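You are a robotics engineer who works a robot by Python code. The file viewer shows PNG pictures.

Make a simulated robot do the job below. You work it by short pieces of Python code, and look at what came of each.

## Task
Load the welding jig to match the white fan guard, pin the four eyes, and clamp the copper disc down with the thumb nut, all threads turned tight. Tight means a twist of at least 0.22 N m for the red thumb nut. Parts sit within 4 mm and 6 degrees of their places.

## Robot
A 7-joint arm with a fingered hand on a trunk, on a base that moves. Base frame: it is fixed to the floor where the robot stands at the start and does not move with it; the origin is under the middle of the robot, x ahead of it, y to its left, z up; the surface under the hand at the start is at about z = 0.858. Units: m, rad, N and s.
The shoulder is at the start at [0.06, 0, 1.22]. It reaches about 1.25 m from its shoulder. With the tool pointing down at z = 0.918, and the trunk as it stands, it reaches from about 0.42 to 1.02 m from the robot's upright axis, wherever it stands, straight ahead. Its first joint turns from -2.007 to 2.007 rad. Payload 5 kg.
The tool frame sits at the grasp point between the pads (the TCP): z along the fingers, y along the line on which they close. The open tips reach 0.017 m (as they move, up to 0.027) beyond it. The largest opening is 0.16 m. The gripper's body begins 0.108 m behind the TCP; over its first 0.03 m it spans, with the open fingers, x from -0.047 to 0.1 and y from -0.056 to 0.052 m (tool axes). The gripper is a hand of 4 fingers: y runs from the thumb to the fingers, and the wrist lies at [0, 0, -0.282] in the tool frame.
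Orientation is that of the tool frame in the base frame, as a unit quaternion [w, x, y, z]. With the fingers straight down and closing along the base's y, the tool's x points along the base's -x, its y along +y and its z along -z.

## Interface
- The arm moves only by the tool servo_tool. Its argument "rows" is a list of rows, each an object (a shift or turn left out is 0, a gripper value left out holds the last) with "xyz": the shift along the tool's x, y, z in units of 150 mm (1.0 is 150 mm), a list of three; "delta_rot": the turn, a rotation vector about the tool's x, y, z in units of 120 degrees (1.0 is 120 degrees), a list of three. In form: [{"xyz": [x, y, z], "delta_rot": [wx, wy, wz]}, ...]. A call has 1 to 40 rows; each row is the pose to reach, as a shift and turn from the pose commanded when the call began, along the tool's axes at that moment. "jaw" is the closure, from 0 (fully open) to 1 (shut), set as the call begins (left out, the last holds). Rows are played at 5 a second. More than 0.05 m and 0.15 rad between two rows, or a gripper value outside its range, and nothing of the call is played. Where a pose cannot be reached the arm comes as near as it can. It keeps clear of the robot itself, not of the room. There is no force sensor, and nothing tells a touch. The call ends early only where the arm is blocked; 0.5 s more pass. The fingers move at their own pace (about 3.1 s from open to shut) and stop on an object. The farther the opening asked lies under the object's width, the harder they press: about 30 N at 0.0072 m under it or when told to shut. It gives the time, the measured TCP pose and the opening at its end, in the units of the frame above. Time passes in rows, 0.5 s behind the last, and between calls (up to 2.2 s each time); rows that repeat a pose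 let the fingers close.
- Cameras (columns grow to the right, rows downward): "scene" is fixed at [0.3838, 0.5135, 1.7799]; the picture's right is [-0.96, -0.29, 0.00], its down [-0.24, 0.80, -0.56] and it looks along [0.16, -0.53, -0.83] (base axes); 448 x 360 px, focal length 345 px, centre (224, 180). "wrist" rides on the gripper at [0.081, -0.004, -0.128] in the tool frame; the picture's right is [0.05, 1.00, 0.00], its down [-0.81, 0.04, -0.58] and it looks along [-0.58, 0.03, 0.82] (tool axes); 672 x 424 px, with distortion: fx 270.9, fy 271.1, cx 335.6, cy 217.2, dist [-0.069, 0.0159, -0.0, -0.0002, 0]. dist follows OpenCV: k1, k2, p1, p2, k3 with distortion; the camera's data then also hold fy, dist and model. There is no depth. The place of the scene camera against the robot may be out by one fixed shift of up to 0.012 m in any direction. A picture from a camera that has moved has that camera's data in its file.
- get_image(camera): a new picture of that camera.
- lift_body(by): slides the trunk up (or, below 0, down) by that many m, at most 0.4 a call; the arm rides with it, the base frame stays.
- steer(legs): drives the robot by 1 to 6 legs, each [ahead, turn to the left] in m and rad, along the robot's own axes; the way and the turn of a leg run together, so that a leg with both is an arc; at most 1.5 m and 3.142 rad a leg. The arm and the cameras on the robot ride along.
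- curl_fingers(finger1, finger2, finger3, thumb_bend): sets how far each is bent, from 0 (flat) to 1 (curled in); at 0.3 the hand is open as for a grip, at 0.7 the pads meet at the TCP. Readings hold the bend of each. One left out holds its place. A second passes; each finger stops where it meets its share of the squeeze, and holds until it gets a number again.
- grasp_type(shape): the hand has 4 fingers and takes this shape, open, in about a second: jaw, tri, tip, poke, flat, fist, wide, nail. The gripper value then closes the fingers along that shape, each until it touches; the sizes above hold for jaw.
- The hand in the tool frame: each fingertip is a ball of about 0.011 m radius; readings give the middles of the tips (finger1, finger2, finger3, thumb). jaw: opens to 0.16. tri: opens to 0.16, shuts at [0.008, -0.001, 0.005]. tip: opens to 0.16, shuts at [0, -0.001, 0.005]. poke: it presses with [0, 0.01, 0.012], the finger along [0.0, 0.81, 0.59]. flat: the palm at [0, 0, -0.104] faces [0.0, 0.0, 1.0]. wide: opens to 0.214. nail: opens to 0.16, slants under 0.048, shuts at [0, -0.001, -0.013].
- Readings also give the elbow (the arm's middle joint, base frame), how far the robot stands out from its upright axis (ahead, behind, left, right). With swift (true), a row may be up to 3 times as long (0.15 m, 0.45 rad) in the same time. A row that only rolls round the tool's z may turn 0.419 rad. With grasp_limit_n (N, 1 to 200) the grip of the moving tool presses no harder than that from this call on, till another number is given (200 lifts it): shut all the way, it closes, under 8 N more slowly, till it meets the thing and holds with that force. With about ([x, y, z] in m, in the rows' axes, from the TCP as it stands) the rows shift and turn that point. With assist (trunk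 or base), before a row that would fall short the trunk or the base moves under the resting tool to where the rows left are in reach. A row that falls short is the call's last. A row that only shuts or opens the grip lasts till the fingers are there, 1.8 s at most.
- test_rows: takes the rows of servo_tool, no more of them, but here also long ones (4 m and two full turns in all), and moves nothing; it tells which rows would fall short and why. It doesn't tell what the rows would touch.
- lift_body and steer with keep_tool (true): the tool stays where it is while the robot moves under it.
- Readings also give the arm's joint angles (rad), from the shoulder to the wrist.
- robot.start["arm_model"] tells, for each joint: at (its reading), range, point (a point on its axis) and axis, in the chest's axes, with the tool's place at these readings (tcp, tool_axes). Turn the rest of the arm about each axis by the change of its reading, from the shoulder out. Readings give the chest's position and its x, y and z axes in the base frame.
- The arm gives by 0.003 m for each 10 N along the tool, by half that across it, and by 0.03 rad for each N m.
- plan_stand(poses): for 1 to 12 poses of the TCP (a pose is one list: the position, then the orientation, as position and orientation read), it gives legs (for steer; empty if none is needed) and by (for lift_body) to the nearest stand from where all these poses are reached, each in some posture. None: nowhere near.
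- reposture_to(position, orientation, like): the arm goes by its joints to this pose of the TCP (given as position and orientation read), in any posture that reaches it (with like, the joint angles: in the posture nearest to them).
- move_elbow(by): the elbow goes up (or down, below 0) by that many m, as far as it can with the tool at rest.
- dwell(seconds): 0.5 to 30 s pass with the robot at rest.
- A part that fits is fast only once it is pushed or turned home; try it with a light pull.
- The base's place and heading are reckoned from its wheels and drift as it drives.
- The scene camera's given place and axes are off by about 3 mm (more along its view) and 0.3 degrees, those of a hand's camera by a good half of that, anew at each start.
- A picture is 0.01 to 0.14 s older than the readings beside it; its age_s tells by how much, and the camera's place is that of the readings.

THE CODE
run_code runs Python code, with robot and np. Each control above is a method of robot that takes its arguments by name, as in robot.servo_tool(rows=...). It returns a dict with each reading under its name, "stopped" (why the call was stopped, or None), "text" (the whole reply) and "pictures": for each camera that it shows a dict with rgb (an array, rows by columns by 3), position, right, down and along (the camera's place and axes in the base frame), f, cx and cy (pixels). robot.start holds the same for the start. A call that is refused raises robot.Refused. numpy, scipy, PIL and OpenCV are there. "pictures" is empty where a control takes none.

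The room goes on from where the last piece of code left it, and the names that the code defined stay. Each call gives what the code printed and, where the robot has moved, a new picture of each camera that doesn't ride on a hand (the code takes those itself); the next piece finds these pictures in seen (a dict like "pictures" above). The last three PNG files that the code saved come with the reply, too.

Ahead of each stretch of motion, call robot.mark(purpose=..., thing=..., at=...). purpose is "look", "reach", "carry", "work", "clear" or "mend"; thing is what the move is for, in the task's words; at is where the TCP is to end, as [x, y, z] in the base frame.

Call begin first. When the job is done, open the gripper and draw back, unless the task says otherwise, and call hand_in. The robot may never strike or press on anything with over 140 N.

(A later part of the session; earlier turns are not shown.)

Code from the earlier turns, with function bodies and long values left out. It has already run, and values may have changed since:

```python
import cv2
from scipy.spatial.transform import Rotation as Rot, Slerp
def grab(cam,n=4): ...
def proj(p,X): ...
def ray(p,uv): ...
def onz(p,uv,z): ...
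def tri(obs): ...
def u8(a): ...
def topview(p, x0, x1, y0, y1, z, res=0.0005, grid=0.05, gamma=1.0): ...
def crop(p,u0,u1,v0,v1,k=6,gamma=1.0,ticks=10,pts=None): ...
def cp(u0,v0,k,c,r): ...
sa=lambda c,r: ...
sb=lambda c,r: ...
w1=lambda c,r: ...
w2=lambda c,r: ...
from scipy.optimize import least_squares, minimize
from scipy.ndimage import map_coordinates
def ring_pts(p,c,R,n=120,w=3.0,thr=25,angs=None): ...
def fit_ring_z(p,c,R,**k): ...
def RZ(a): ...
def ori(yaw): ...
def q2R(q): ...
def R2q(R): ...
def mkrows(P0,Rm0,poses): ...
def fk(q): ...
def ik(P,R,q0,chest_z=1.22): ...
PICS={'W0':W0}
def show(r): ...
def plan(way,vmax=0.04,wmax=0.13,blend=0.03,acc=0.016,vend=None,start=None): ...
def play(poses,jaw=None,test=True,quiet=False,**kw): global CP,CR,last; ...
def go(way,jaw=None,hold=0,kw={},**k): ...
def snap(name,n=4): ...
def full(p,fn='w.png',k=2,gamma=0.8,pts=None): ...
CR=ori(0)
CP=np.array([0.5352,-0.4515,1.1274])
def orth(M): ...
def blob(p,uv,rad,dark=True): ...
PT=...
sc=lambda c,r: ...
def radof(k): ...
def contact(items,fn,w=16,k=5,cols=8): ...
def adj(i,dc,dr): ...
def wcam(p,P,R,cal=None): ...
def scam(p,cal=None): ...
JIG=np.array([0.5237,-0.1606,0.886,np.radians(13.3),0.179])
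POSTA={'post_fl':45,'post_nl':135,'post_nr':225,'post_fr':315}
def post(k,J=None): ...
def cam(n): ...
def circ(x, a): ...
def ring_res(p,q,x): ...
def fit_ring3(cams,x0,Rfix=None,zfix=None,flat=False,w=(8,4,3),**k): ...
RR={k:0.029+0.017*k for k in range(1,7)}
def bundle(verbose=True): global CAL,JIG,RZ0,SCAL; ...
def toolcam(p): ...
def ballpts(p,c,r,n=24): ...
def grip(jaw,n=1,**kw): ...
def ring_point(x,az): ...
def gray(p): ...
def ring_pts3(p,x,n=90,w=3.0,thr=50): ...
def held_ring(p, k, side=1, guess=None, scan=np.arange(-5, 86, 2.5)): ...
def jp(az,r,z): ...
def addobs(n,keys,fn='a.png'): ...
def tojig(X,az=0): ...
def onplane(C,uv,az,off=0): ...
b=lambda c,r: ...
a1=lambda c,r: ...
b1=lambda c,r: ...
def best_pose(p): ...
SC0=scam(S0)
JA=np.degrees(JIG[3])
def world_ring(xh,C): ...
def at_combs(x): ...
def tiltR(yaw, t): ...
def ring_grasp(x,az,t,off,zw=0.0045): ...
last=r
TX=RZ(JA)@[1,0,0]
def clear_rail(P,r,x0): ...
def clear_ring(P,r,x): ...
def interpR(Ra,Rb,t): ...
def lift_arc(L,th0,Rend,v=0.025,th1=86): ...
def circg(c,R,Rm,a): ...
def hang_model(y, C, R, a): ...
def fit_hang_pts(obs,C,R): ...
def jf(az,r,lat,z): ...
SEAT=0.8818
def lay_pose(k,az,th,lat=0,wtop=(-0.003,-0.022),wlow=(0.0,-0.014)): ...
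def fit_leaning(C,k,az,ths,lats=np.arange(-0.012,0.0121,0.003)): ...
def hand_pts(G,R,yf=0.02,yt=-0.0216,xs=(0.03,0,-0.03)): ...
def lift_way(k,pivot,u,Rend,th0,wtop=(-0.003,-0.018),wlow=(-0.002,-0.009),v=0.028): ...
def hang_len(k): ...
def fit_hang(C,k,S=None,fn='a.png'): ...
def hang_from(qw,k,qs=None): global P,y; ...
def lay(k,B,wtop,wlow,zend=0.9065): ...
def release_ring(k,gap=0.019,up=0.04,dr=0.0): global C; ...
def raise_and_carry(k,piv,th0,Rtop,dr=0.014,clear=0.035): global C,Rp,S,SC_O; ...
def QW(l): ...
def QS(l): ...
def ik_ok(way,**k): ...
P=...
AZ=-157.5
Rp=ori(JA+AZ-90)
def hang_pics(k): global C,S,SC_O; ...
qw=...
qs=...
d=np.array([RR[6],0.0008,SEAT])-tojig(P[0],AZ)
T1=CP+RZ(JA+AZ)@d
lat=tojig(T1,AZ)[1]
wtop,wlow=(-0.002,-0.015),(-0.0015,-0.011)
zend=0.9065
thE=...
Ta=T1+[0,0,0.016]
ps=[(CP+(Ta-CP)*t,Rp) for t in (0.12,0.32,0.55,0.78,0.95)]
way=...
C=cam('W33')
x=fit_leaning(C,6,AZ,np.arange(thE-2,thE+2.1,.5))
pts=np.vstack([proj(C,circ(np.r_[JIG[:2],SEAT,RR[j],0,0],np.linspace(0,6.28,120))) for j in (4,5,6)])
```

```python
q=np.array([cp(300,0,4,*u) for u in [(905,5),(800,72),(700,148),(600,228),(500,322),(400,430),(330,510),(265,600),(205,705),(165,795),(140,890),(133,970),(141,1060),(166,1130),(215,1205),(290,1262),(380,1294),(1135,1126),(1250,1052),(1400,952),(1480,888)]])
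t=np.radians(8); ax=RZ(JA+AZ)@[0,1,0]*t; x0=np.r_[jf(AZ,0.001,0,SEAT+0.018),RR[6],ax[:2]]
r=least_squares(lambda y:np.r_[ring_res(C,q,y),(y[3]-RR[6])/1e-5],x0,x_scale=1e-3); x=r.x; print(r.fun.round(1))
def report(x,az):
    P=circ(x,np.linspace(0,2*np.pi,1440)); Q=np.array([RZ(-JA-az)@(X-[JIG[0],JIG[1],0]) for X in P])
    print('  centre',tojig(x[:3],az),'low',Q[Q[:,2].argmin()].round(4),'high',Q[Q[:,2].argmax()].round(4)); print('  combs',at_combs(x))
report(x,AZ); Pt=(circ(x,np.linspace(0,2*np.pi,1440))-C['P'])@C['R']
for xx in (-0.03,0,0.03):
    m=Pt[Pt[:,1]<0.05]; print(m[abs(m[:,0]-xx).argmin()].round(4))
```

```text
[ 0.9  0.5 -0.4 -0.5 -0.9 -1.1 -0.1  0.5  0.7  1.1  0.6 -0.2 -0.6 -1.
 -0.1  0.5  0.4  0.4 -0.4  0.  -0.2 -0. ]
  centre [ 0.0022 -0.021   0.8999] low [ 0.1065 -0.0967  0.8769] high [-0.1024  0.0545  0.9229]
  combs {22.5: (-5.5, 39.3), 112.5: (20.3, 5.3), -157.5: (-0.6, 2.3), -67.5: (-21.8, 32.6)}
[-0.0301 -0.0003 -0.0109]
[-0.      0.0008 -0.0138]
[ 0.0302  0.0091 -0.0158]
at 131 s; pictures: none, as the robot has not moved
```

```python
def frame(v,n):
    v=v/np.linalg.norm(v); n=n-(n@v)*v; n/=np.linalg.norm(n); return np.array([v,np.cross(n,v),n]).T
def corr(x,th):
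    P=circ(x,np.linspace(0,2*np.pi,2880)); Q=(P-[JIG[0],JIG[1],0])@RZ(JA+AZ); i=np.argmin(abs(Q[:,1])+(Q[:,0]<0)); piv=P[i]
    n1=Rot.from_rotvec([x[4],x[5],0]).as_matrix()[:,2]; t=np.radians(th); J=RZ(JA+AZ)
    return piv,frame(J@[-np.cos(t),0,np.sin(t)],J@[np.sin(t),0,np.cos(t)])@frame(x[:3]-piv,n1).T
piv,Ma=corr(x,12.5); piv,Mb=corr(x,9.0)
way=[]
for M in (Rot.from_rotvec(Rot.from_matrix(Ma).as_rotvec()*[0.8,0.8,0.4]).as_matrix(),Ma,Mb):
    n=M@Rot.from_rotvec([x[4],x[5],0]).as_matrix()[:,2]; ax=np.cross([0,0,1],n); ax*=np.arccos(n[2])/np.linalg.norm(ax)
    print(tojig(piv+M@(CP-piv),AZ),np.degrees(Rot.from_matrix(M).as_rotvec()).round(1),at_combs(np.r_[piv+M@(x[:3]-piv),RR[6],ax[:2]]))
    way.append((piv+M@(CP-piv),M@CR,0.007))
robot.mark(purpose='mend',thing='largest ring',at=way[1][0].tolist())
go(way[:2],acc=0.004,blend=0.01,vmax=0.02,wmax=0.07)
n=Ma@Rot.from_rotvec([x[4],x[5],0]).as_matrix()[:,2]; ax=np.cross([0,0,1],n); ax*=np.arccos(n[2])/np.linalg.norm(ax); x1=np.r_[piv+Ma@(x[:3]-piv),RR[6],ax[:2]]
p=snap('W34',1); C=cam('W34')
crop(C,300,672,0,340,k=4,gamma=0.7,ticks=20,pts=proj(C,circ(x1,np.linspace(0,6.28,90)))).save('a.png')
```

```text
[-0.1246  0.0148  0.9229] [ 7.1  0.4 -3.2] {22.5: (-5.9, 55.6), 112.5: (11.5, 28.0), -157.5: (-0.6, 2.3), -67.5: (-11.6, 30.8)}
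[-0.1219  0.0374  0.9254] [ 8.8  0.5 -8.1] {22.5: (-5.6, 59.0), 112.5: (-0.1, 31.2), -157.5: (-0.6, 2.3), -67.5: (0.0, 31.2)}
[-0.124   0.0374  0.9099] [ 6.6  3.2 -8.3] {22.5: (-2.7, 43.3), 112.5: (-0.1, 22.9), -157.5: (-0.6, 2.3), -67.5: (0.0, 23.0)}
t 133.6 pos [0.6491, -0.1169, 0.9255] cmd [ 0.6485 -0.1181  0.9254] rot err deg [-0.08 -0.23 -0.02] gap 0.0 stopped None
   q [-0.517, 1.052, -1.082, 1.957, 1.262, 1.112, 1.436] chest z 1.2205 bend [0.73, 0.69, 0.72, 0.7] tips [[0.0299, 0.0012, 0.0051], [0.0, 0.0124, 0.008], [-0.0301, 0.0049, 0.0055], [0.0003, -0.0054, 0.0032]]
at 134 s; pictures: scene, a.png
```

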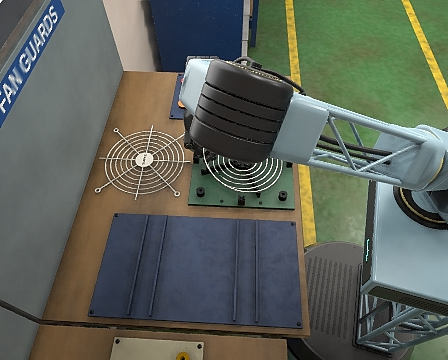

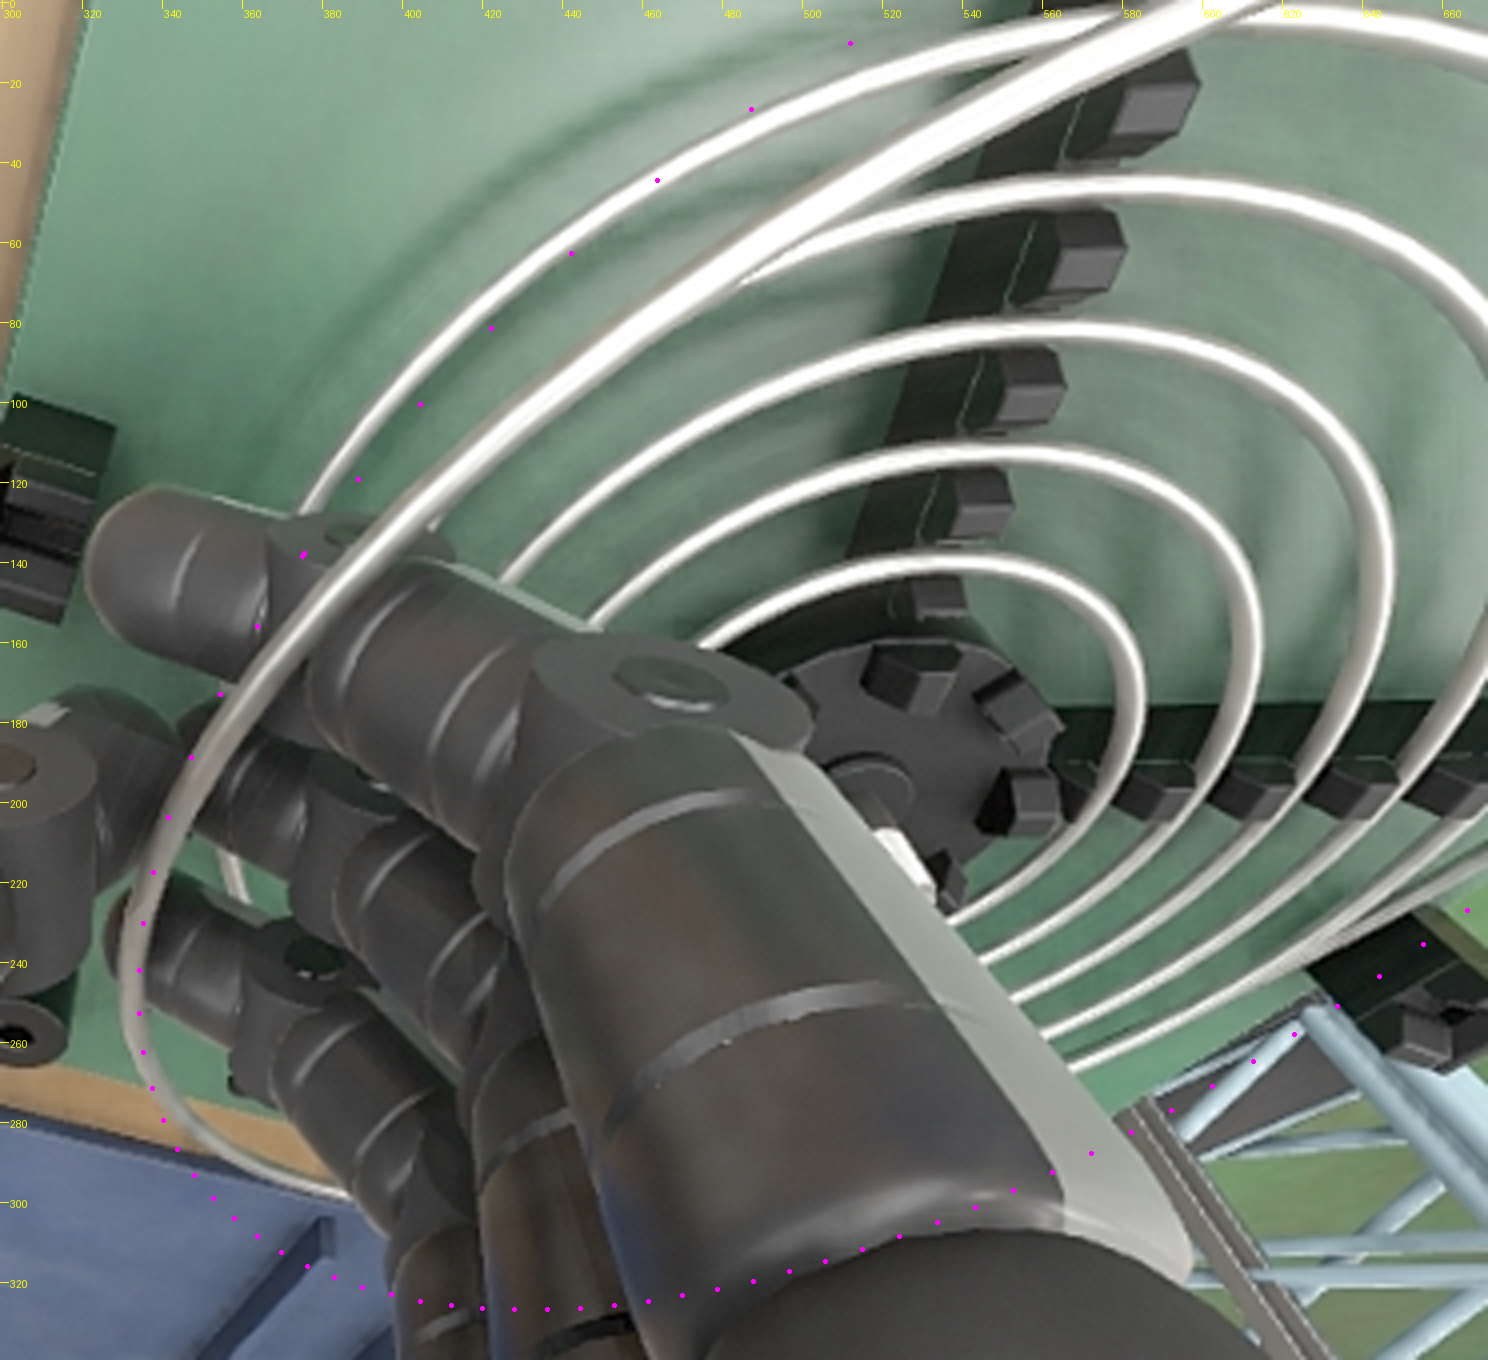

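```python
q=np.array([cp(300,0,4,*u) for u in [(1190,8),(1080,58),(960,130),(860,198),(700,305),(600,372),(500,448),(420,513),(350,580),(270,670),(200,775),(155,865),(133,950),(133,1020),(158,1085),(205,1135),(270,1172),(340,1195),(1350,930),(1420,892),(1480,862)]])
r=least_squares(lambda y:np.r_[ring_res(C,q,y),(y[3]-RR[6])/1e-5],x,x_scale=1e-3); x=r.x; print(r.fun.round(1)); report(x,AZ)
Pt=(circ(x,np.linspace(0,2*np.pi,1440))-C['P'])@C['R']
for xx in (-0.03,0,0.03):
    m=Pt[Pt[:,1]<0.05]; print(m[abs(m[:,0]-xx).argmin()].round(4))
S=scam(grab('scene',4)); crop(S,180,305,115,215,k=10,gamma=0.7,pts=proj(S,circ(x,np.linspace(0,6.28,40)))).save('a.png')
P=circ(x,np.radians(np.arange(0,360,1.))); Q=(P-[JIG[0],JIG[1],0])@RZ(JA+AZ); azq=np.degrees(np.arctan2(Q[:,1],Q[:,0]))
for a in range(-180,180,15):
    i=abs(azq-a).argmin(); print(a,np.hypot(*Q[i,:2]).round(4),Q[i,2].round(4),end=' | ')
```

```text
[ 1.   1.5  0.2 -1.5 -2.2 -1.3 -0.5  0.6  1.1  1.4  0.5  0.3 -0.3 -0.5
 -0.7 -0.5  0.3  1.3 -0.2 -0.3  0.  -0. ]
  centre [9.000e-04 1.000e-04 9.099e-01] low [ 0.0862 -0.0921  0.8727] high [-0.0842  0.0925  0.9471]
  combs {22.5: (-3.5, 54.4), 112.5: (-3.1, 0.9), -157.5: (-1.7, 2.8), -67.5: (-2.9, 56.7)}
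[-0.03   -0.0008 -0.008 ]
[-0.0001  0.0012 -0.0174]
[ 0.0298  0.0109 -0.0256]
-180 0.1276 0.9355 | -165 0.1289 0.9276 | -150 0.1299 0.9185 | -135 0.1303 0.9088 | -120 0.1299 0.8986 | -105 0.1291 0.8898 | -90 0.1279 0.8824 | -75 0.1269 0.8769 | -60 0.1262 0.8736 | -45 0.1262 0.8727 | -30 0.1268 0.8743 | -15 0.1279 0.8779 | 0 0.1293 0.8839 | 15 0.1307 0.8923 | 30 0.1316 0.9013 | 45 0.1317 0.9117 | 60 0.131 0.9218 | 75 0.1297 0.9306 | 90 0.1281 0.9379 | 105 0.1266 0.9433 | 120 0.1255 0.9463 | 135 0.1251 0.9471 | 150 0.1253 0.9456 | 165 0.1263 0.9416 |
at 137 s; pictures: a.png
```

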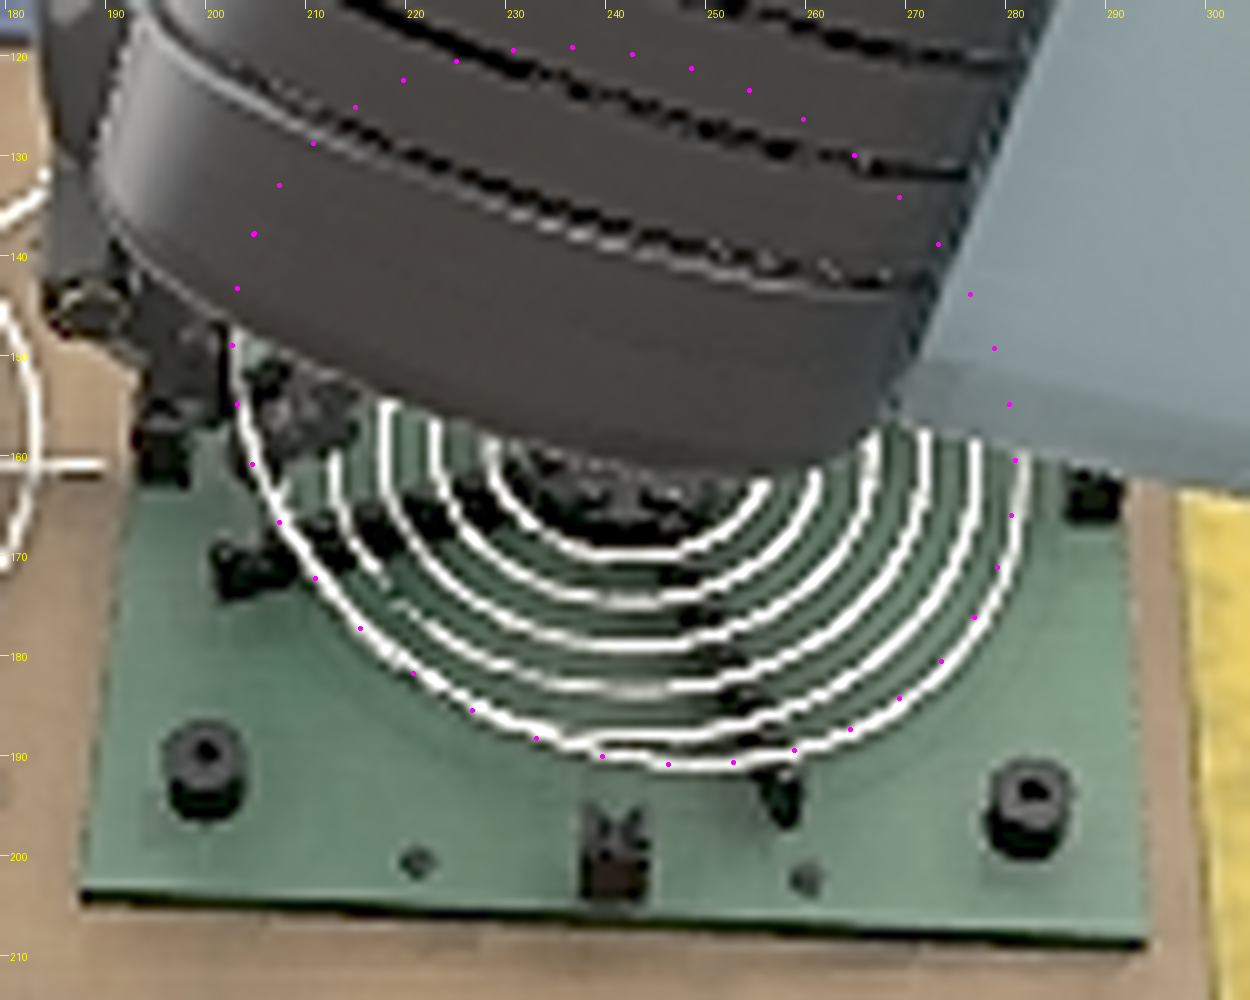

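```python
p=snap('W35',1); C=cam('W35'); d=np.abs(p['rgb']-PICS['W34']['rgb']).mean(2); print('change',(cv2.GaussianBlur(d,(0,0),1)>25).sum())
azh=163.5; Rp=ori(JA+AZ-90-16); F1=jf(AZ+azh,0.1275,0,0.9095)
robot.mark(purpose='carry',thing='largest ring',at=F1.tolist())
go([(F1,Rp,0.006)],acc=0.004,vmax=0.02,wmax=0.07)
p=snap('W36',1); C=cam('W36')
cands=[]
for th in np.arange(7,14,0.5):
    t=np.radians(th); h=RR[6]/np.sqrt(2); ax=RZ(JA+AZ-45)@[0,1,0]*t
    xx=np.r_[jf(AZ-45,h-h*np.cos(t),0,SEAT+h*np.sin(t)),RR[6],ax[:2]]; uv=proj(C,circ(xx,np.linspace(0,6.28,400)))
    cands.append((np.clip(map_coordinates(C['rgb'].min(2),[uv[:,1],uv[:,0]],order=1,cval=60),60,200).mean(),th,xx))
_,th,x1=max(cands,key=lambda c:c[0]); print(th)
crop(C,300,672,0,340,k=4,gamma=0.7,ticks=20,pts=proj(C,circ(x1,np.linspace(0,6.28,90)))).save('a.png')
```

```text
change 4642
t 141.6 pos [0.6481, -0.1174, 0.9092] cmd [ 0.6481 -0.1169  0.9095] rot err deg [ 0.12 -0.23 -0.05] gap 0.0 stopped None
   q [-0.623, 1.115, -1.134, 1.981, 1.274, 1.019, 1.628] chest z 1.2187 bend [0.73, 0.69, 0.72, 0.7] tips [[0.0302, 0.0016, 0.0054], [0.0, 0.0124, 0.008], [-0.0301, 0.0049, 0.0055], [0.0, -0.0069, 0.0039]]
11.0
at 142 s; pictures: scene, a.png
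```

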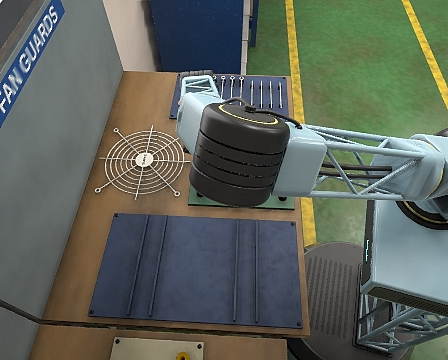

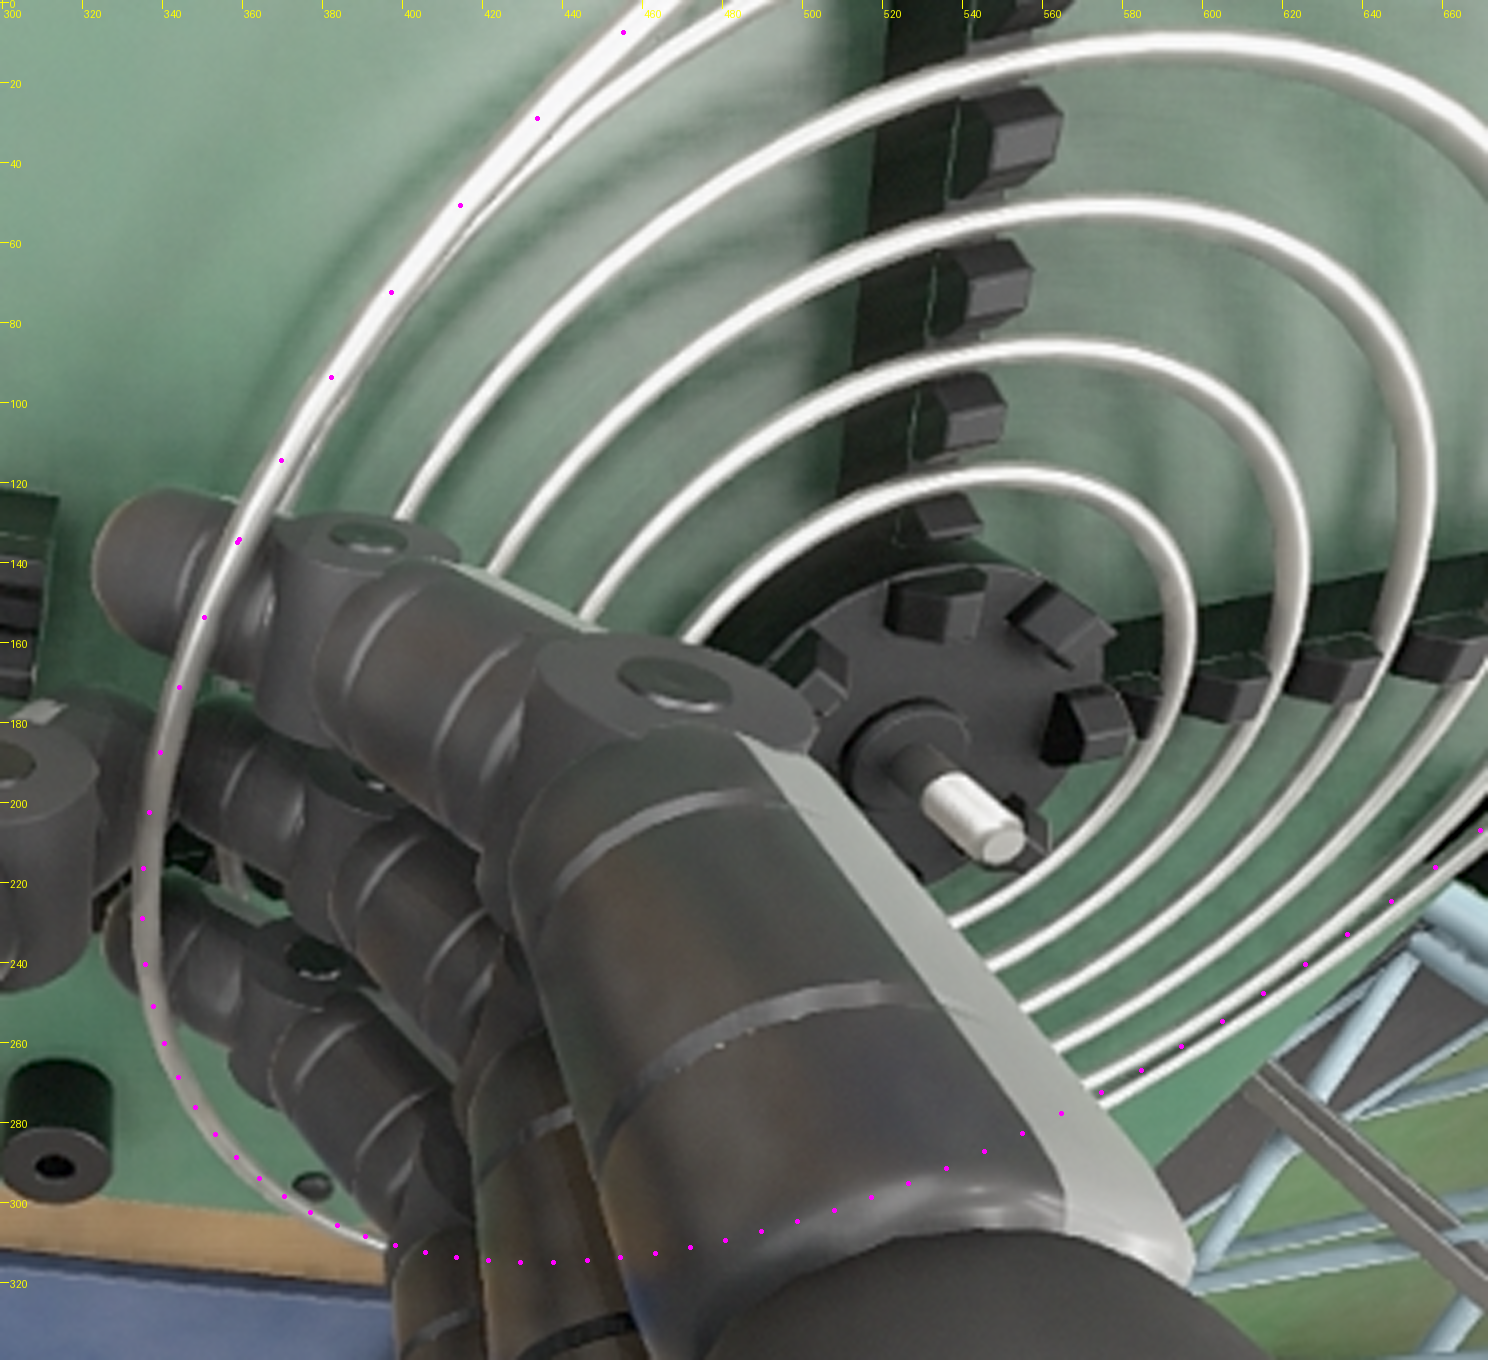

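```python
release_ring(6,gap=0.017,dr=-0.001,up=0.05); print(last['elbow'])
```

```text
t 144.1 pos [0.6485, -0.1164, 0.9609] cmd [ 0.6489 -0.1163  0.9595] rot err deg [ 0.12 -0.23 -0.05] gap 0.0162 stopped None
   q [-0.656, 1.063, -1.204, 1.981, 1.199, 1.068, 1.67] chest z 1.2202 bend [0.66, 0.66, 0.66, 0.66] tips [[0.0292, 0.019, 0.0055], [0.0004, 0.0189, 0.0062], [-0.0292, 0.019, 0.0063], [0.0005, -0.0206, 0.0047]]
ring [ 0.5273 -0.1592  0.8812  0.046 ] tilt deg [-0.4  0.2] n [46] res px 0.04
1 {22.5: (-0.6, -0.5), 112.5: (-0.3, -0.3), -157.5: (0.6, 0.2), -67.5: (0.3, 0.0)}
ring [ 0.5281 -0.1591  0.8813  0.063 ] tilt deg [-0.1  0.1] n [45] res px 0.05
2 {22.5: (0.1, -0.2), 112.5: (-0.7, -0.0), -157.5: (-0.1, 0.2), -67.5: (0.7, 0.0)}
ring [ 0.5282 -0.159   0.8813  0.08  ] tilt deg [-0.2  0.2] n [49] res px 0.04
3 {22.5: (0.3, -0.3), 112.5: (-0.7, -0.1), -157.5: (-0.3, 0.3), -67.5: (0.7, 0.1)}
ring [ 0.5284 -0.1591  0.882   0.097 ] tilt deg [-0.2 -0.1] n [51] res px 0.05
4 {22.5: (0.3, 0.6), 112.5: (-0.8, 0.4), -157.5: (-0.3, 0.8), -67.5: (0.8, 1.0)}
ring [ 0.5282 -0.1591  0.8816  0.114 ] tilt deg [-0.3  0.1] n [39] res px 0.03
5 {22.5: (0.2, -0.1), 112.5: (-0.7, -0.0), -157.5: (-0.2, 0.7), -67.5: (0.7, 0.7)}
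ring [ 0.5287 -0.1592  0.8822  0.131 ] tilt deg [-0.4 -0.2] n [29] res px 0.04
6 {22.5: (0.6, 0.8), 112.5: (-1.2, -0.1), -157.5: (-0.6, 1.1), -67.5: (1.2, 1.9)}
[0.4369, 0.2368, 1.4523]
at 144 s; pictures: scene, w.png
```

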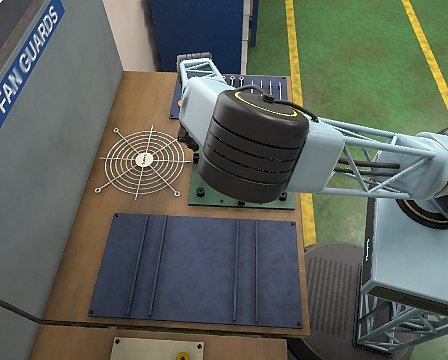

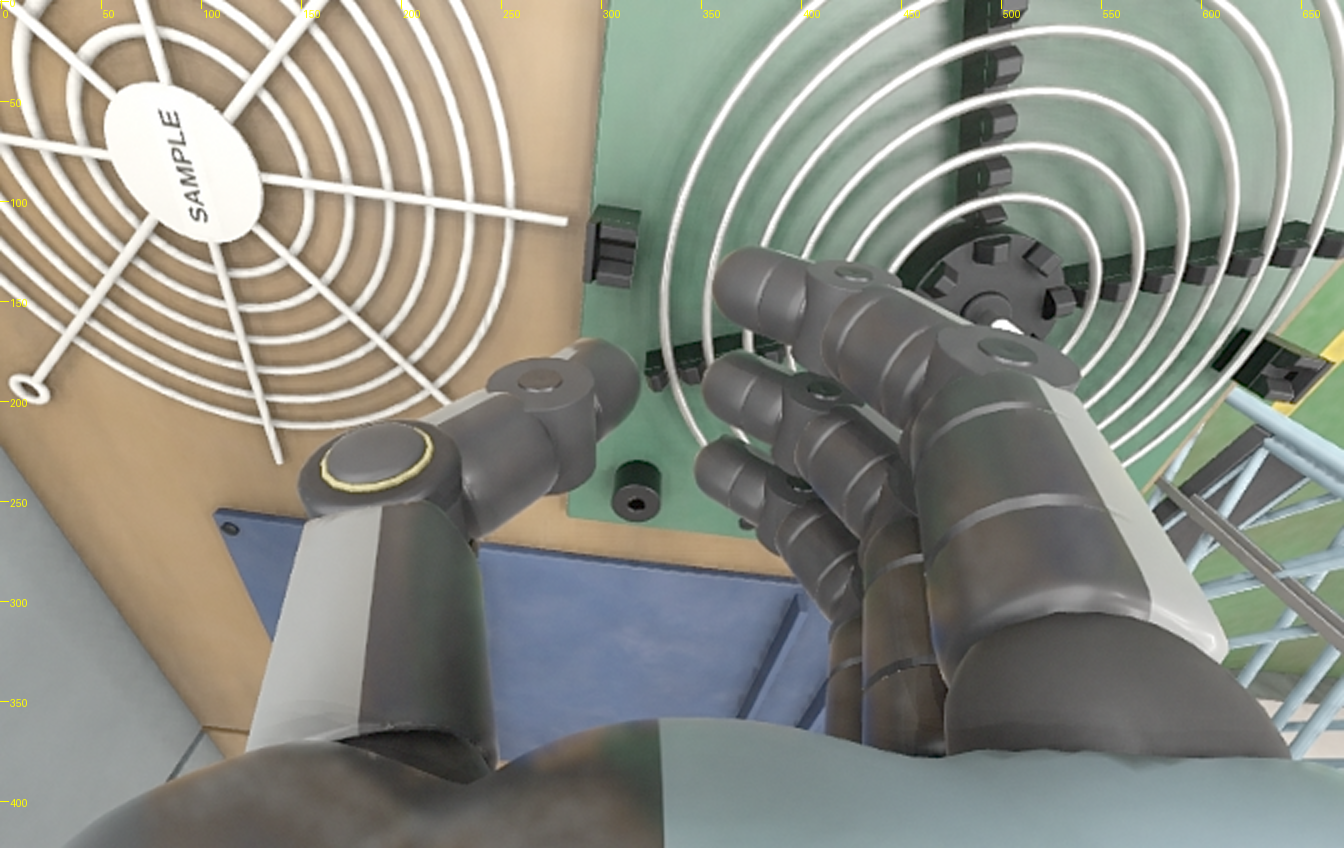

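```python
C=cam('R6'); SEAT=0.8817
xs=[]
for j in (3,4,5,6):
    g=fit_ring3([SC0,C,cam('W2'),cam('W1')],np.r_[0.8395,-0.0773,0.853,RR[j],0,0],flat=True,w=(3,3,2)); xs.append(g)
sc_=np.mean([g[:3] for g in xs],0); print('sample centre',sc_)
for nm,(CC,uv) in {'plain end':(C,np.array([567,221])/2-.25),'plain end2':(C,np.array([279,463])/2-.25),'eye':(C,np.array([28,388])/2-.25),'W33 plain':(cam('W33'),np.array([565,90])/2-.25),'W33 eye':(cam('W33'),np.array([390,396])/2-.25)}.items():
    X=onz(CC,uv,sc_[2]+0.004); print(nm,np.linalg.norm(X[:2]-sc_[:2]).round(4))
C0=cam('W0'); ZS=0.8762
ends={'p1':[(252,272),(832,148)],'p2':[(301,425),(851,313)],'p3':[(345,564),(870,462)],'p4':[(385,688),(886,600)],'e1':[(388,829),(940,735)],'e2':[(424,932),(949,846)],'e3':[(456,1025),(960,947)],'e4':[(486,1110),(969,1040)]}
SP={}
for k_,(a,b_) in ends.items():
    A,B=onz(C0,w1(*a),ZS),onz(C0,w1(*b_),ZS); SP[k_]=(A,B); print(k_,A.round(4),B.round(4),np.linalg.norm(A-B).round(4),np.degrees(np.arctan2(*(B-A)[1::-1])).round(2),(A@TX).round(4))
C6=cam('W36'); a=np.linspace(0,6.28,30)
pts=np.vstack([proj(C6,circ(np.r_[JIG[:2],z,R_,0,0],a)) for z,R_ in ((0.8865,0.011),(0.912,0.003))])
crop(C6,490,590,135,230,k=10,gamma=0.55,pts=pts).save('a.png')
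C6=cam('W27'); pts=np.array([jf(180,r_,l,z) for r_,z in ((0.145,0.8835),(0.156,0.8835),(0.16,0.892)) for l in (-0.003,0.003)])
crop(C6,205,290,30,115,k=10,gamma=0.5,pts=proj(C6,pts)).save('b.png')
```

```text
ring [ 0.8428 -0.0793  0.8512  0.0799] tilt deg [-0. -0.] n [55, 8, 5, 10] res px 0.39
ring [ 0.8438 -0.0789  0.8504  0.0973] tilt deg [ 0. -0.] n [62, 7, 4, 11] res px 0.36
ring [ 0.8435 -0.0792  0.8505  0.1148] tilt deg [ 0. -0.] n [64, 6, 7, 13] res px 0.36
ring [ 0.849  -0.0842  0.8522  0.1306] tilt deg [0. 0.] n [55, 23, 23, 27] res px 0.19
sample centre [ 0.84477153 -0.08039391  0.85108128]
plain end 0.1518
plain end2 0.1524
eye 0.1802
W33 plain 0.152
W33 eye 0.1736
p1 [ 0.485  -0.5713  0.8762] [ 0.4527 -0.4309  0.8762] 0.1441 102.99 0.3431
p2 [ 0.5201 -0.563   0.8762] [ 0.4875 -0.4229  0.8762] 0.1438 103.11 0.3791
p3 [ 0.5552 -0.5549  0.8762] [ 0.5222 -0.4145  0.8762] 0.1442 103.22 0.4152
p4 [ 0.5897 -0.5468  0.8762] [ 0.5578 -0.4062  0.8762] 0.1442 102.77 0.4505
e1 [ 0.6337 -0.5497  0.8762] [ 0.5957 -0.3859  0.8762] 0.1681 103.07 0.4928
e2 [ 0.6689 -0.5413  0.8762] [ 0.6307 -0.3782  0.8762] 0.1675 103.19 0.529
e3 [ 0.7037 -0.5332  0.8762] [ 0.6657 -0.3696  0.8762] 0.168 103.09 0.5647
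e4 [ 0.7385 -0.525   0.8762] [ 0.701  -0.3612  0.8762] 0.168 102.88 0.6004
at 144 s; pictures: a.png, b.png
```

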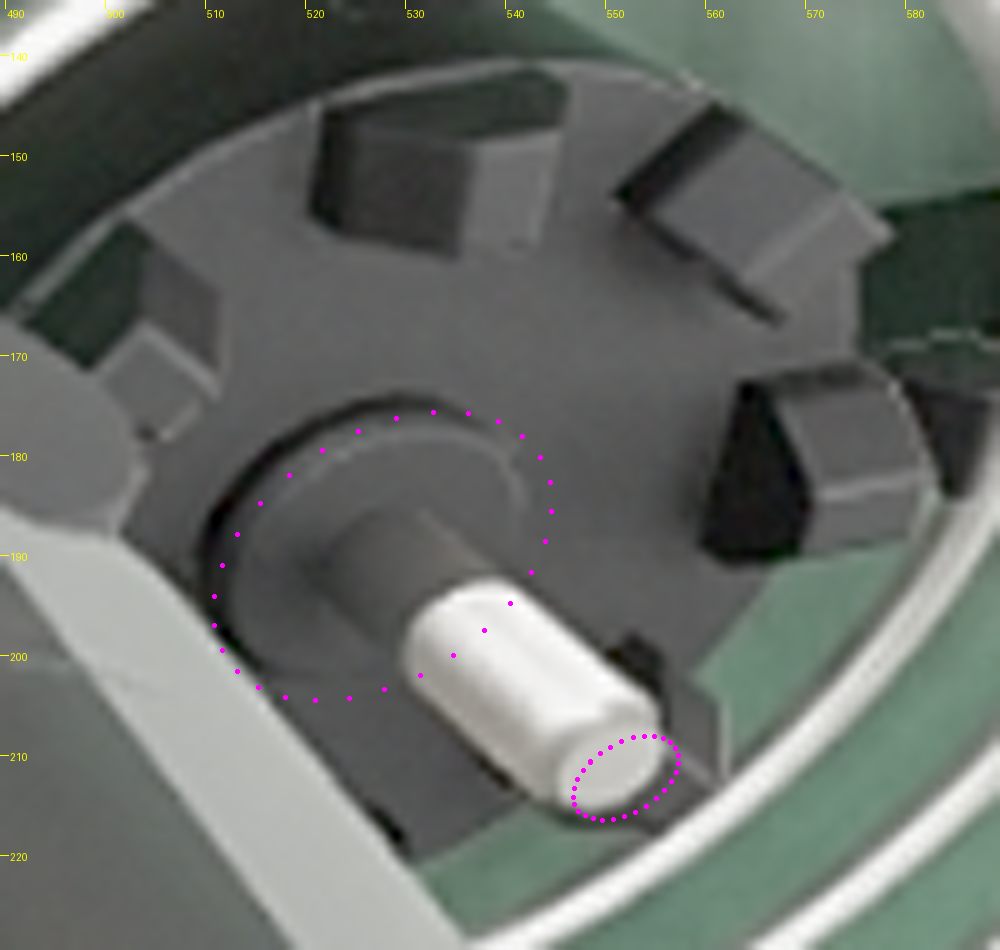

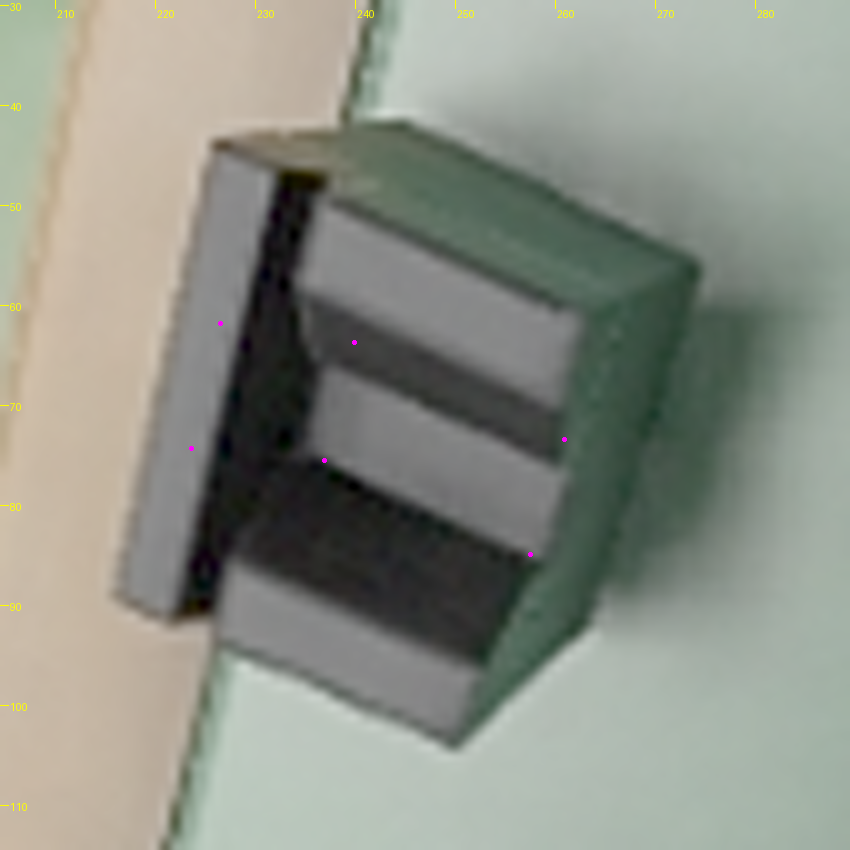

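```python
def curl(**k):
    global last
    r=robot.curl_fingers(**k); last=r; show(r); return r
YP=JA-270; ZW=0.0052
def spoke_grasp(A,B,s,yaw):
    d=(B-A)/np.linalg.norm(B-A); R=ori(yaw); return A+d*s-R@np.array([0,0,ZW]),R
G,Rg=spoke_grasp(*SP['p1'],0.156-0.0878,YP)
robot.mark(purpose='reach',thing='first plain spoke',at=G.tolist())
curl(finger1=0.0,finger3=0.0)
go([(G+[0.004,0.012,0.042],Rg)],vend=0.006); print(last['elbow'])
p=snap('W37',2); C=cam('W37'); full(p,pts=proj(C,np.array([e for v in SP.values() for e in v])))
```

```text
t 145.4 pos [0.6486, -0.1163, 0.9607] cmd [ 0.6489 -0.1163  0.9595] rot err deg [ 0.12 -0.23 -0.05] gap 0.0576 stopped None
   q [-0.656, 1.063, -1.204, 1.979, 1.199, 1.068, 1.67] chest z 1.2202 bend [0.52, 0.66, 0.52, 0.66] tips [[0.0305, 0.0445, 0.0103], [0.0004, 0.0189, 0.0062], [-0.0304, 0.0432, 0.01], [0.0005, -0.0206, 0.0047]]
t 148.6 pos [0.4728, -0.4921, 0.9238] cmd [ 0.4737 -0.4928  0.9234] rot err deg [ 0.02 -0.16  0.08] gap 0.1209 stopped None
   q [0.087, 1.15, -1.159, 1.862, 1.244, 1.086, 1.134] chest z 1.22 bend [0.15, 0.66, 0.16, 0.66] tips [[0.0298, 0.111, -0.0061], [0.0004, 0.0189, 0.0062], [-0.0301, 0.1088, -0.0064], [0.0005, -0.0206, 0.0047]]
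[0.5177, -0.0818, 1.4079]
at 149 s; pictures: scene, w.png
```

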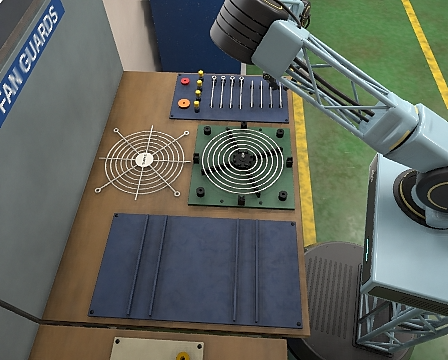

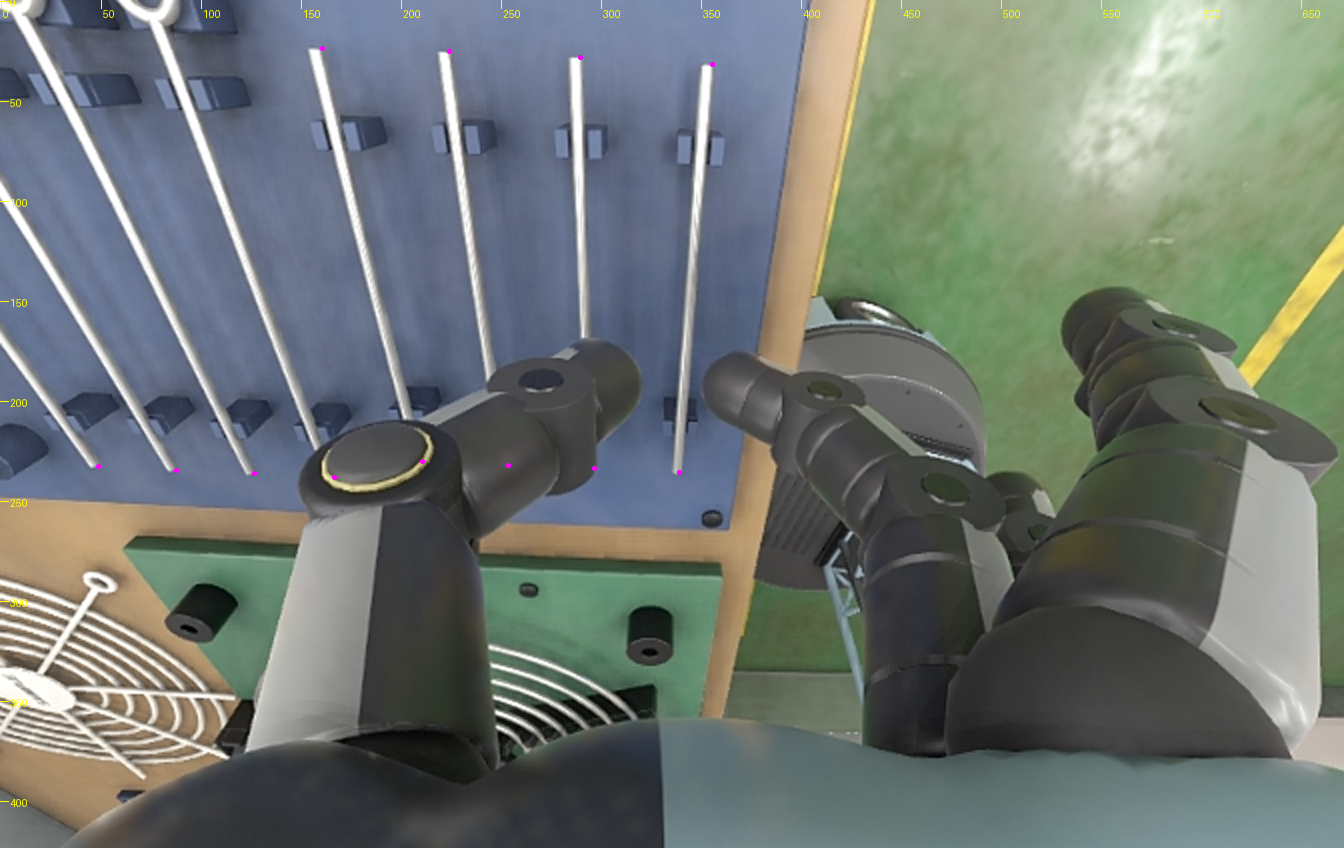

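```python
def wire_feat(p):
    a=p['rgb'].astype(np.float32); return np.clip((a[...,0]-0.72*np.maximum(a[...,1],a[...,2])-8)/20,0,1)*np.clip((a[...,0]-85)/40,0,1)
def line_pts(C,A,B,n=40,w=5,t0=0.03,t1=0.97,g=None):
    g=C['rgb'][...,0].astype(np.float32) if g is None else g; out=[]
    for t in np.linspace(t0,t1,n):
        X=A+(B-A)*t; dd=(X-C['position'])@C['along']
        if dd<0.03: continue
        uv=proj(C,X); d=proj(C,X+(B-A)*0.01)-uv; d/=np.linalg.norm(d); nn=np.array([-d[1],d[0]])
        wp=0.004*C['f']/dd; W=w+wp/2; s=np.arange(-W,W+.01,.25); q=uv+s[:,None]*nn
        if q[:,0].min()<1 or q[:,1].min()<1 or q[:,0].max()>670 or q[:,1].max()>422: continue
        v=map_coordinates(g,[q[:,1],q[:,0]],order=1); bl,br=v[:3].mean(),v[-3:].mean()
        if v.max()<160 or v.max()-max(bl,br)<60: continue
        i=v.argmax(); tl,tr=bl+0.3*(v[i]-bl),br+0.3*(v[i]-br)
        l=i
        while l>0 and v[l]>tl: l-=1
        r=i
        while r<len(v)-1 and v[r]>tr: r+=1
        if l==0 or r==len(v)-1: continue
        sl=s[l]+.25*(tl-v[l])/(v[l+1]-v[l]+1e-9); sr=s[r]-.25*(tr-v[r])/(v[r-1]-v[r]+1e-9)
        if not 0.7*wp<sr-sl<1.25*wp+1.6: continue
        out.append(uv+nn*(sl+sr)/2)
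    return np.array(out).reshape(-1,2)
def plane_of(C,q):
    D=ray(C,q); w=np.ones(len(D))
    for i in range(6):
        n=np.linalg.svd(D*w[:,None])[2][-1]; e=abs(D@n)*C['f']; w=1/np.sqrt(1+(e/0.3)**2)
    return n,np.median(e)
def end_px(C,E,d,n,search=0.006):
    # last bright point along the projected line near end E (d points outward)
    s=np.arange(-search-0.004,search,0.0001); X=E+s[:,None]*d; X=X-np.outer((X-C['position'])@n,n); uv=proj(C,X)
    if uv[:,1].min()<0.5 or uv[:,0].min()<0.5 or uv[:,0].max()>670: 
        m=(uv[:,1]>0.5)&(uv[:,0]>0.5)&(uv[:,0]<670); uv=uv[m]
        if len(uv)<50: return None
    v=map_coordinates(C['rgb'][...,0].astype(np.float32),[uv[:,1],uv[:,0]],order=1); hi=np.median(v[:25])
    if hi<150: return None
    lo=v[25:].min()
    if hi-lo<60: return None
    i=25+np.argmax(v[25:]<(hi+lo)/2); return uv[i]
def eye_px(C,E,Rz=None):
    # match a bright annulus (r=7 mm) round E
    g=cv2.GaussianBlur(np.clip(C['rgb'][...,0].astype(np.float32),90,190),(0,0),0.8); a=np.linspace(0,2*np.pi,48,endpoint=False); U=np.stack([np.cos(a),np.sin(a),0*a],-1)
    def sc(e):
        X=E+[e[0],e[1],0]; f=lambda r:map_coordinates(g,proj(C,X+r*U).T[::-1],order=1,mode='nearest').mean()
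        return -(f(0.0065)+f(0.0075)-f(0.0035)-f(0.0105))
    best=min(((sc(e),e) for e in [(i,j) for i in np.arange(-0.005,0.0051,0.001) for j in np.arange(-0.005,0.0051,0.001)]),key=lambda c:c[0])[1]
    r=minimize(lambda e:sc(e*1e-3),np.array(best)*1e3,method='Nelder-Mead',options=dict(xatol=0.01,initial_simplex=np.array(best)*1e3+np.array([[0,0],[.5,0],[0,.5]])))
    return proj(C,E+[r.x[0]*1e-3,r.x[1]*1e-3,0]),-r.fun
def fit_spoke(C,A,B,eye,zprior=None,pitch_sd=0.003,zpt=None,verbose=True,w=7):
    L=0.168 if eye else 0.144; A=A.copy(); B=B.copy()
    for it in range(3):
        q=line_pts(C,A,B,w=w if it==0 else 3,t0=0.08 if eye else 0.03,n=60); n,e=plane_of(C,q); d=(A-B)/np.linalg.norm(A-B)
        ea=(eye_px(C,A)[0] if proj(C,A)[1]>8 else None) if eye else end_px(C,A,d,n); eb=end_px(C,B,-d,n)
        def mk(x): dd=np.array([np.cos(x[3])*np.cos(x[4]),np.sin(x[3])*np.cos(x[4]),np.sin(x[4])]); return x[:3]+dd*L/2,x[:3]-dd*L/2,dd
        x0=np.r_[(A+B)/2,np.arctan2(d[1],d[0]),np.arcsin(d[2])]
        def f(x):
            a,b,dd=mk(x); nn=np.cross(a-C['position'],b-C['position']); nn/=np.linalg.norm(nn); r=[ray(C,q)@nn*C['f']/0.6,(x-x0)/0.05]
            for E,uv,sg,isEye in ((a,ea,1,eye),(b,eb,-1,False)):
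                if uv is None: continue
                v=ray(C,uv); up=np.cross(nn,dd); up*=np.sign(up[2]); Ee=E if isEye else E+up*0.0017*np.sign((E-C['position'])@dd*sg)
                r.append((proj(C,Ee)-uv)/0.4)
            if zprior: r.append([(x[2]-zprior[0])/zprior[1]])
            if zpt is not None: t=(zpt[0]-x[:3])@dd; r.append([(x[2]+t*dd[2]-zpt[0][2])/zpt[1]])
            r.append([x[4]/pitch_sd]); return np.concatenate(r)
        r=least_squares(f,x0,x_scale=1e-3,loss='soft_l1'); A,B,dd=mk(r.x)
    if verbose: print('spoke',A.round(4),B.round(4),'yaw',np.degrees(r.x[3]).round(2),'pitch',np.degrees(r.x[4]).round(2),'n',len(q),'res',round(e,2),'ends',None if ea is None else ea.round(1),None if eb is None else eb.round(1))
    return A,B
for k_ in ('p1','p2','p3','p4','e1','e2'):
    try: fit_spoke(C,*SP[k_],k_[0]=='e',zprior=(0.876,0.002))
    except Exception as e: print(k_,e)
for k_ in SP: fit_spoke(C0,*SP[k_],k_[0]=='e',zprior=(0.876,0.002),w=3)
for k_ in ('post_nr','post_fr'):
    u0=proj(C,PT[k_]); print(k_,blob(C,u0,5)-u0)
```

```text
spoke [ 0.4864 -0.5707  0.8757] [ 0.4536 -0.4305  0.8756] yaw -76.85 pitch 0.0 n 60 res 0.05 ends [353.   31.9] [338.  236.6]
spoke [ 0.5216 -0.5624  0.876 ] [ 0.4892 -0.4221  0.876 ] yaw -77.0 pitch -0.0 n 32 res 0.04 ends [287.2  28.3] None
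spoke [ 0.5569 -0.5543  0.876 ] [ 0.5244 -0.414   0.876 ] yaw -76.96 pitch 0.0 n 42 res 0.05 ends [221.3  25.6] None
spoke [ 0.5922 -0.546   0.876 ] [ 0.5592 -0.4058  0.876 ] yaw -76.75 pitch -0.0 n 50 res 0.09 ends [156.3  24. ] None
spoke [ 0.6352 -0.5448  0.876 ] [ 0.597  -0.3811  0.876 ] yaw -76.87 pitch -0.0 n 51 res 0.05 ends None [166.  242.9]
spoke [ 0.6715 -0.5412  0.876 ] [ 0.6333 -0.3775  0.876 ] yaw -76.88 pitch 0.0 n 57 res 0.02 ends None [124.4 236.7]
spoke [ 0.4852 -0.5711  0.8754] [ 0.4526 -0.4308  0.8754] yaw -76.89 pitch -0.0 n 60 res 0.03 ends [239.9  54.1] [355.9  29. ]
spoke [ 0.5203 -0.5631  0.8751] [ 0.4877 -0.4228  0.8751] yaw -76.89 pitch -0.01 n 60 res 0.04 ends [249.6  84.6] [359.7  62.2]
spoke [ 0.5553 -0.5546  0.8755] [ 0.5226 -0.4144  0.8755] yaw -76.89 pitch -0.0 n 60 res 0.05 ends [258.5 112.3] [363.5  92.1]
spoke [ 0.5904 -0.5465  0.8753] [ 0.5577 -0.4063  0.8754] yaw -76.88 pitch -0.0 n 60 res 0.05 ends [266.6 137.5] [366.6 119.3]
spoke [ 0.6341 -0.5498  0.8756] [ 0.5961 -0.3862  0.8756] yaw -76.93 pitch -0.0 n 60 res 0.04 ends [267.2 165.4] [377.3 146.6]
spoke [ 0.6692 -0.5417  0.8755] [ 0.6313 -0.378   0.8755] yaw -76.96 pitch -0.0 n 60 res 0.09 ends [274.3 185.9] [379.4 168.8]
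spoke [ 0.7038 -0.5333  0.8761] [ 0.6658 -0.3697  0.8761] yaw -76.93 pitch 0.0 n 60 res 0.1 ends [280.6 204.5] [381.6 188.9]
spoke [ 0.739  -0.5254  0.8759] [ 0.7011 -0.3617  0.8759] yaw -76.95 pitch -0.0 n 60 res 0.1 ends [286.5 221.6] [383.  207.4]
post_nr [-1.28322515 -0.136904  ]
post_fr [-1.6565388  -0.00816587]
at 149 s; pictures: none, as the robot has not moved
```

```python
import time; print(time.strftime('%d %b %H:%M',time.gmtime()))
cand=[]
for n in ['W11','W12','W17','W18','W19','W20','W21','H3','R3','H4','R4','H5','R5','H6','W36','R6','W37','W13','W28']:
    Cc=cam(n)
    for k_ in POSTA:
        d=(PT[k_]-Cc['position'])@Cc['along']
        if d<0.08: continue
        u0=proj(Cc,PT[k_])
        if 12<u0[0]<660 and 12<u0[1]<340:
            rad=max(2.5,0.0065*Cc['f']/d); uv=blob(Cc,u0,rad)
            if np.isfinite(uv).all() and np.linalg.norm(uv-u0)<4:
                g=Cc['rgb'].mean(2); a=np.linspace(0,6.28,16); ring=proj(Cc,PT[k_]+0.009*np.stack([np.cos(a),np.sin(a),0*a],-1))+uv-u0
                rv=map_coordinates(g,ring.T[::-1],order=1); cv=map_coordinates(g,uv[::-1,None],order=1)[0]
                if rv.min()>cv+20 and rv.std()<10: cand.append((n,k_,uv))
contact([('%d %s %s'%(i,n,k_),PICS[n],uv) for i,(n,k_,uv) in enumerate(cand)],'a.png',w=16,k=4,cols=10)
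```

```text
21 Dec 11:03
Traceback (most recent call last):
  File "code72", line 5, in <module>
    Cc=cam(n)
  File "code11", line 58, in cam
    p=PICS[n]; P,R,_=best_pose(p); d=DP.get(n,np.zeros(6)); c=wcam(p,P+d[:3],Rot.from_rotvec(d[3:]).as_matrix()@R); c['P']=P+d[:3]; c['R']=Rot.from_rotvec(d[3:]).as_matrix()@R; return c
      ~~~~^^^
KeyError: 'H3'
at 149 s; pictures: none, as the robot has not moved
```

```python
def find_posts(n,keys=POSTA):
    Cc=cam(n); out=[]
    for k_ in keys:
        d=(PT[k_]-Cc['position'])@Cc['along']
        if d<0.08: continue
        u0=proj(Cc,PT[k_])
        if 12<u0[0]<660 and 12<u0[1]<340:
            rad=max(2.5,0.0065*Cc['f']/d); uv=blob(Cc,u0,rad)
            if np.isfinite(uv).all() and np.linalg.norm(uv-u0)<4:
                g=Cc['rgb'].mean(2); a=np.linspace(0,6.28,16); ring=proj(Cc,PT[k_]+0.009*np.stack([np.cos(a),np.sin(a),0*a],-1))+uv-u0
                rv=map_coordinates(g,ring.T[::-1],order=1); cv=map_coordinates(g,uv[::-1,None],order=1)[0]
                if rv.min()>cv+20 and rv.std()<10: out.append((n,k_,uv))
    return out
cand=[]
for n in ['W11','W12','W17','W18','W19','W20','W21','W23','R3','H4','R4','H5','R5','H6','W36','R6','W37','W13','W28']: cand+=find_posts(n)
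contact([('%d %s %s'%(i,n,k_),PICS[n],uv) for i,(n,k_,uv) in enumerate(cand)],'a.png',w=16,k=4,cols=10)
```

```text
at 149 s; pictures: a.png
```

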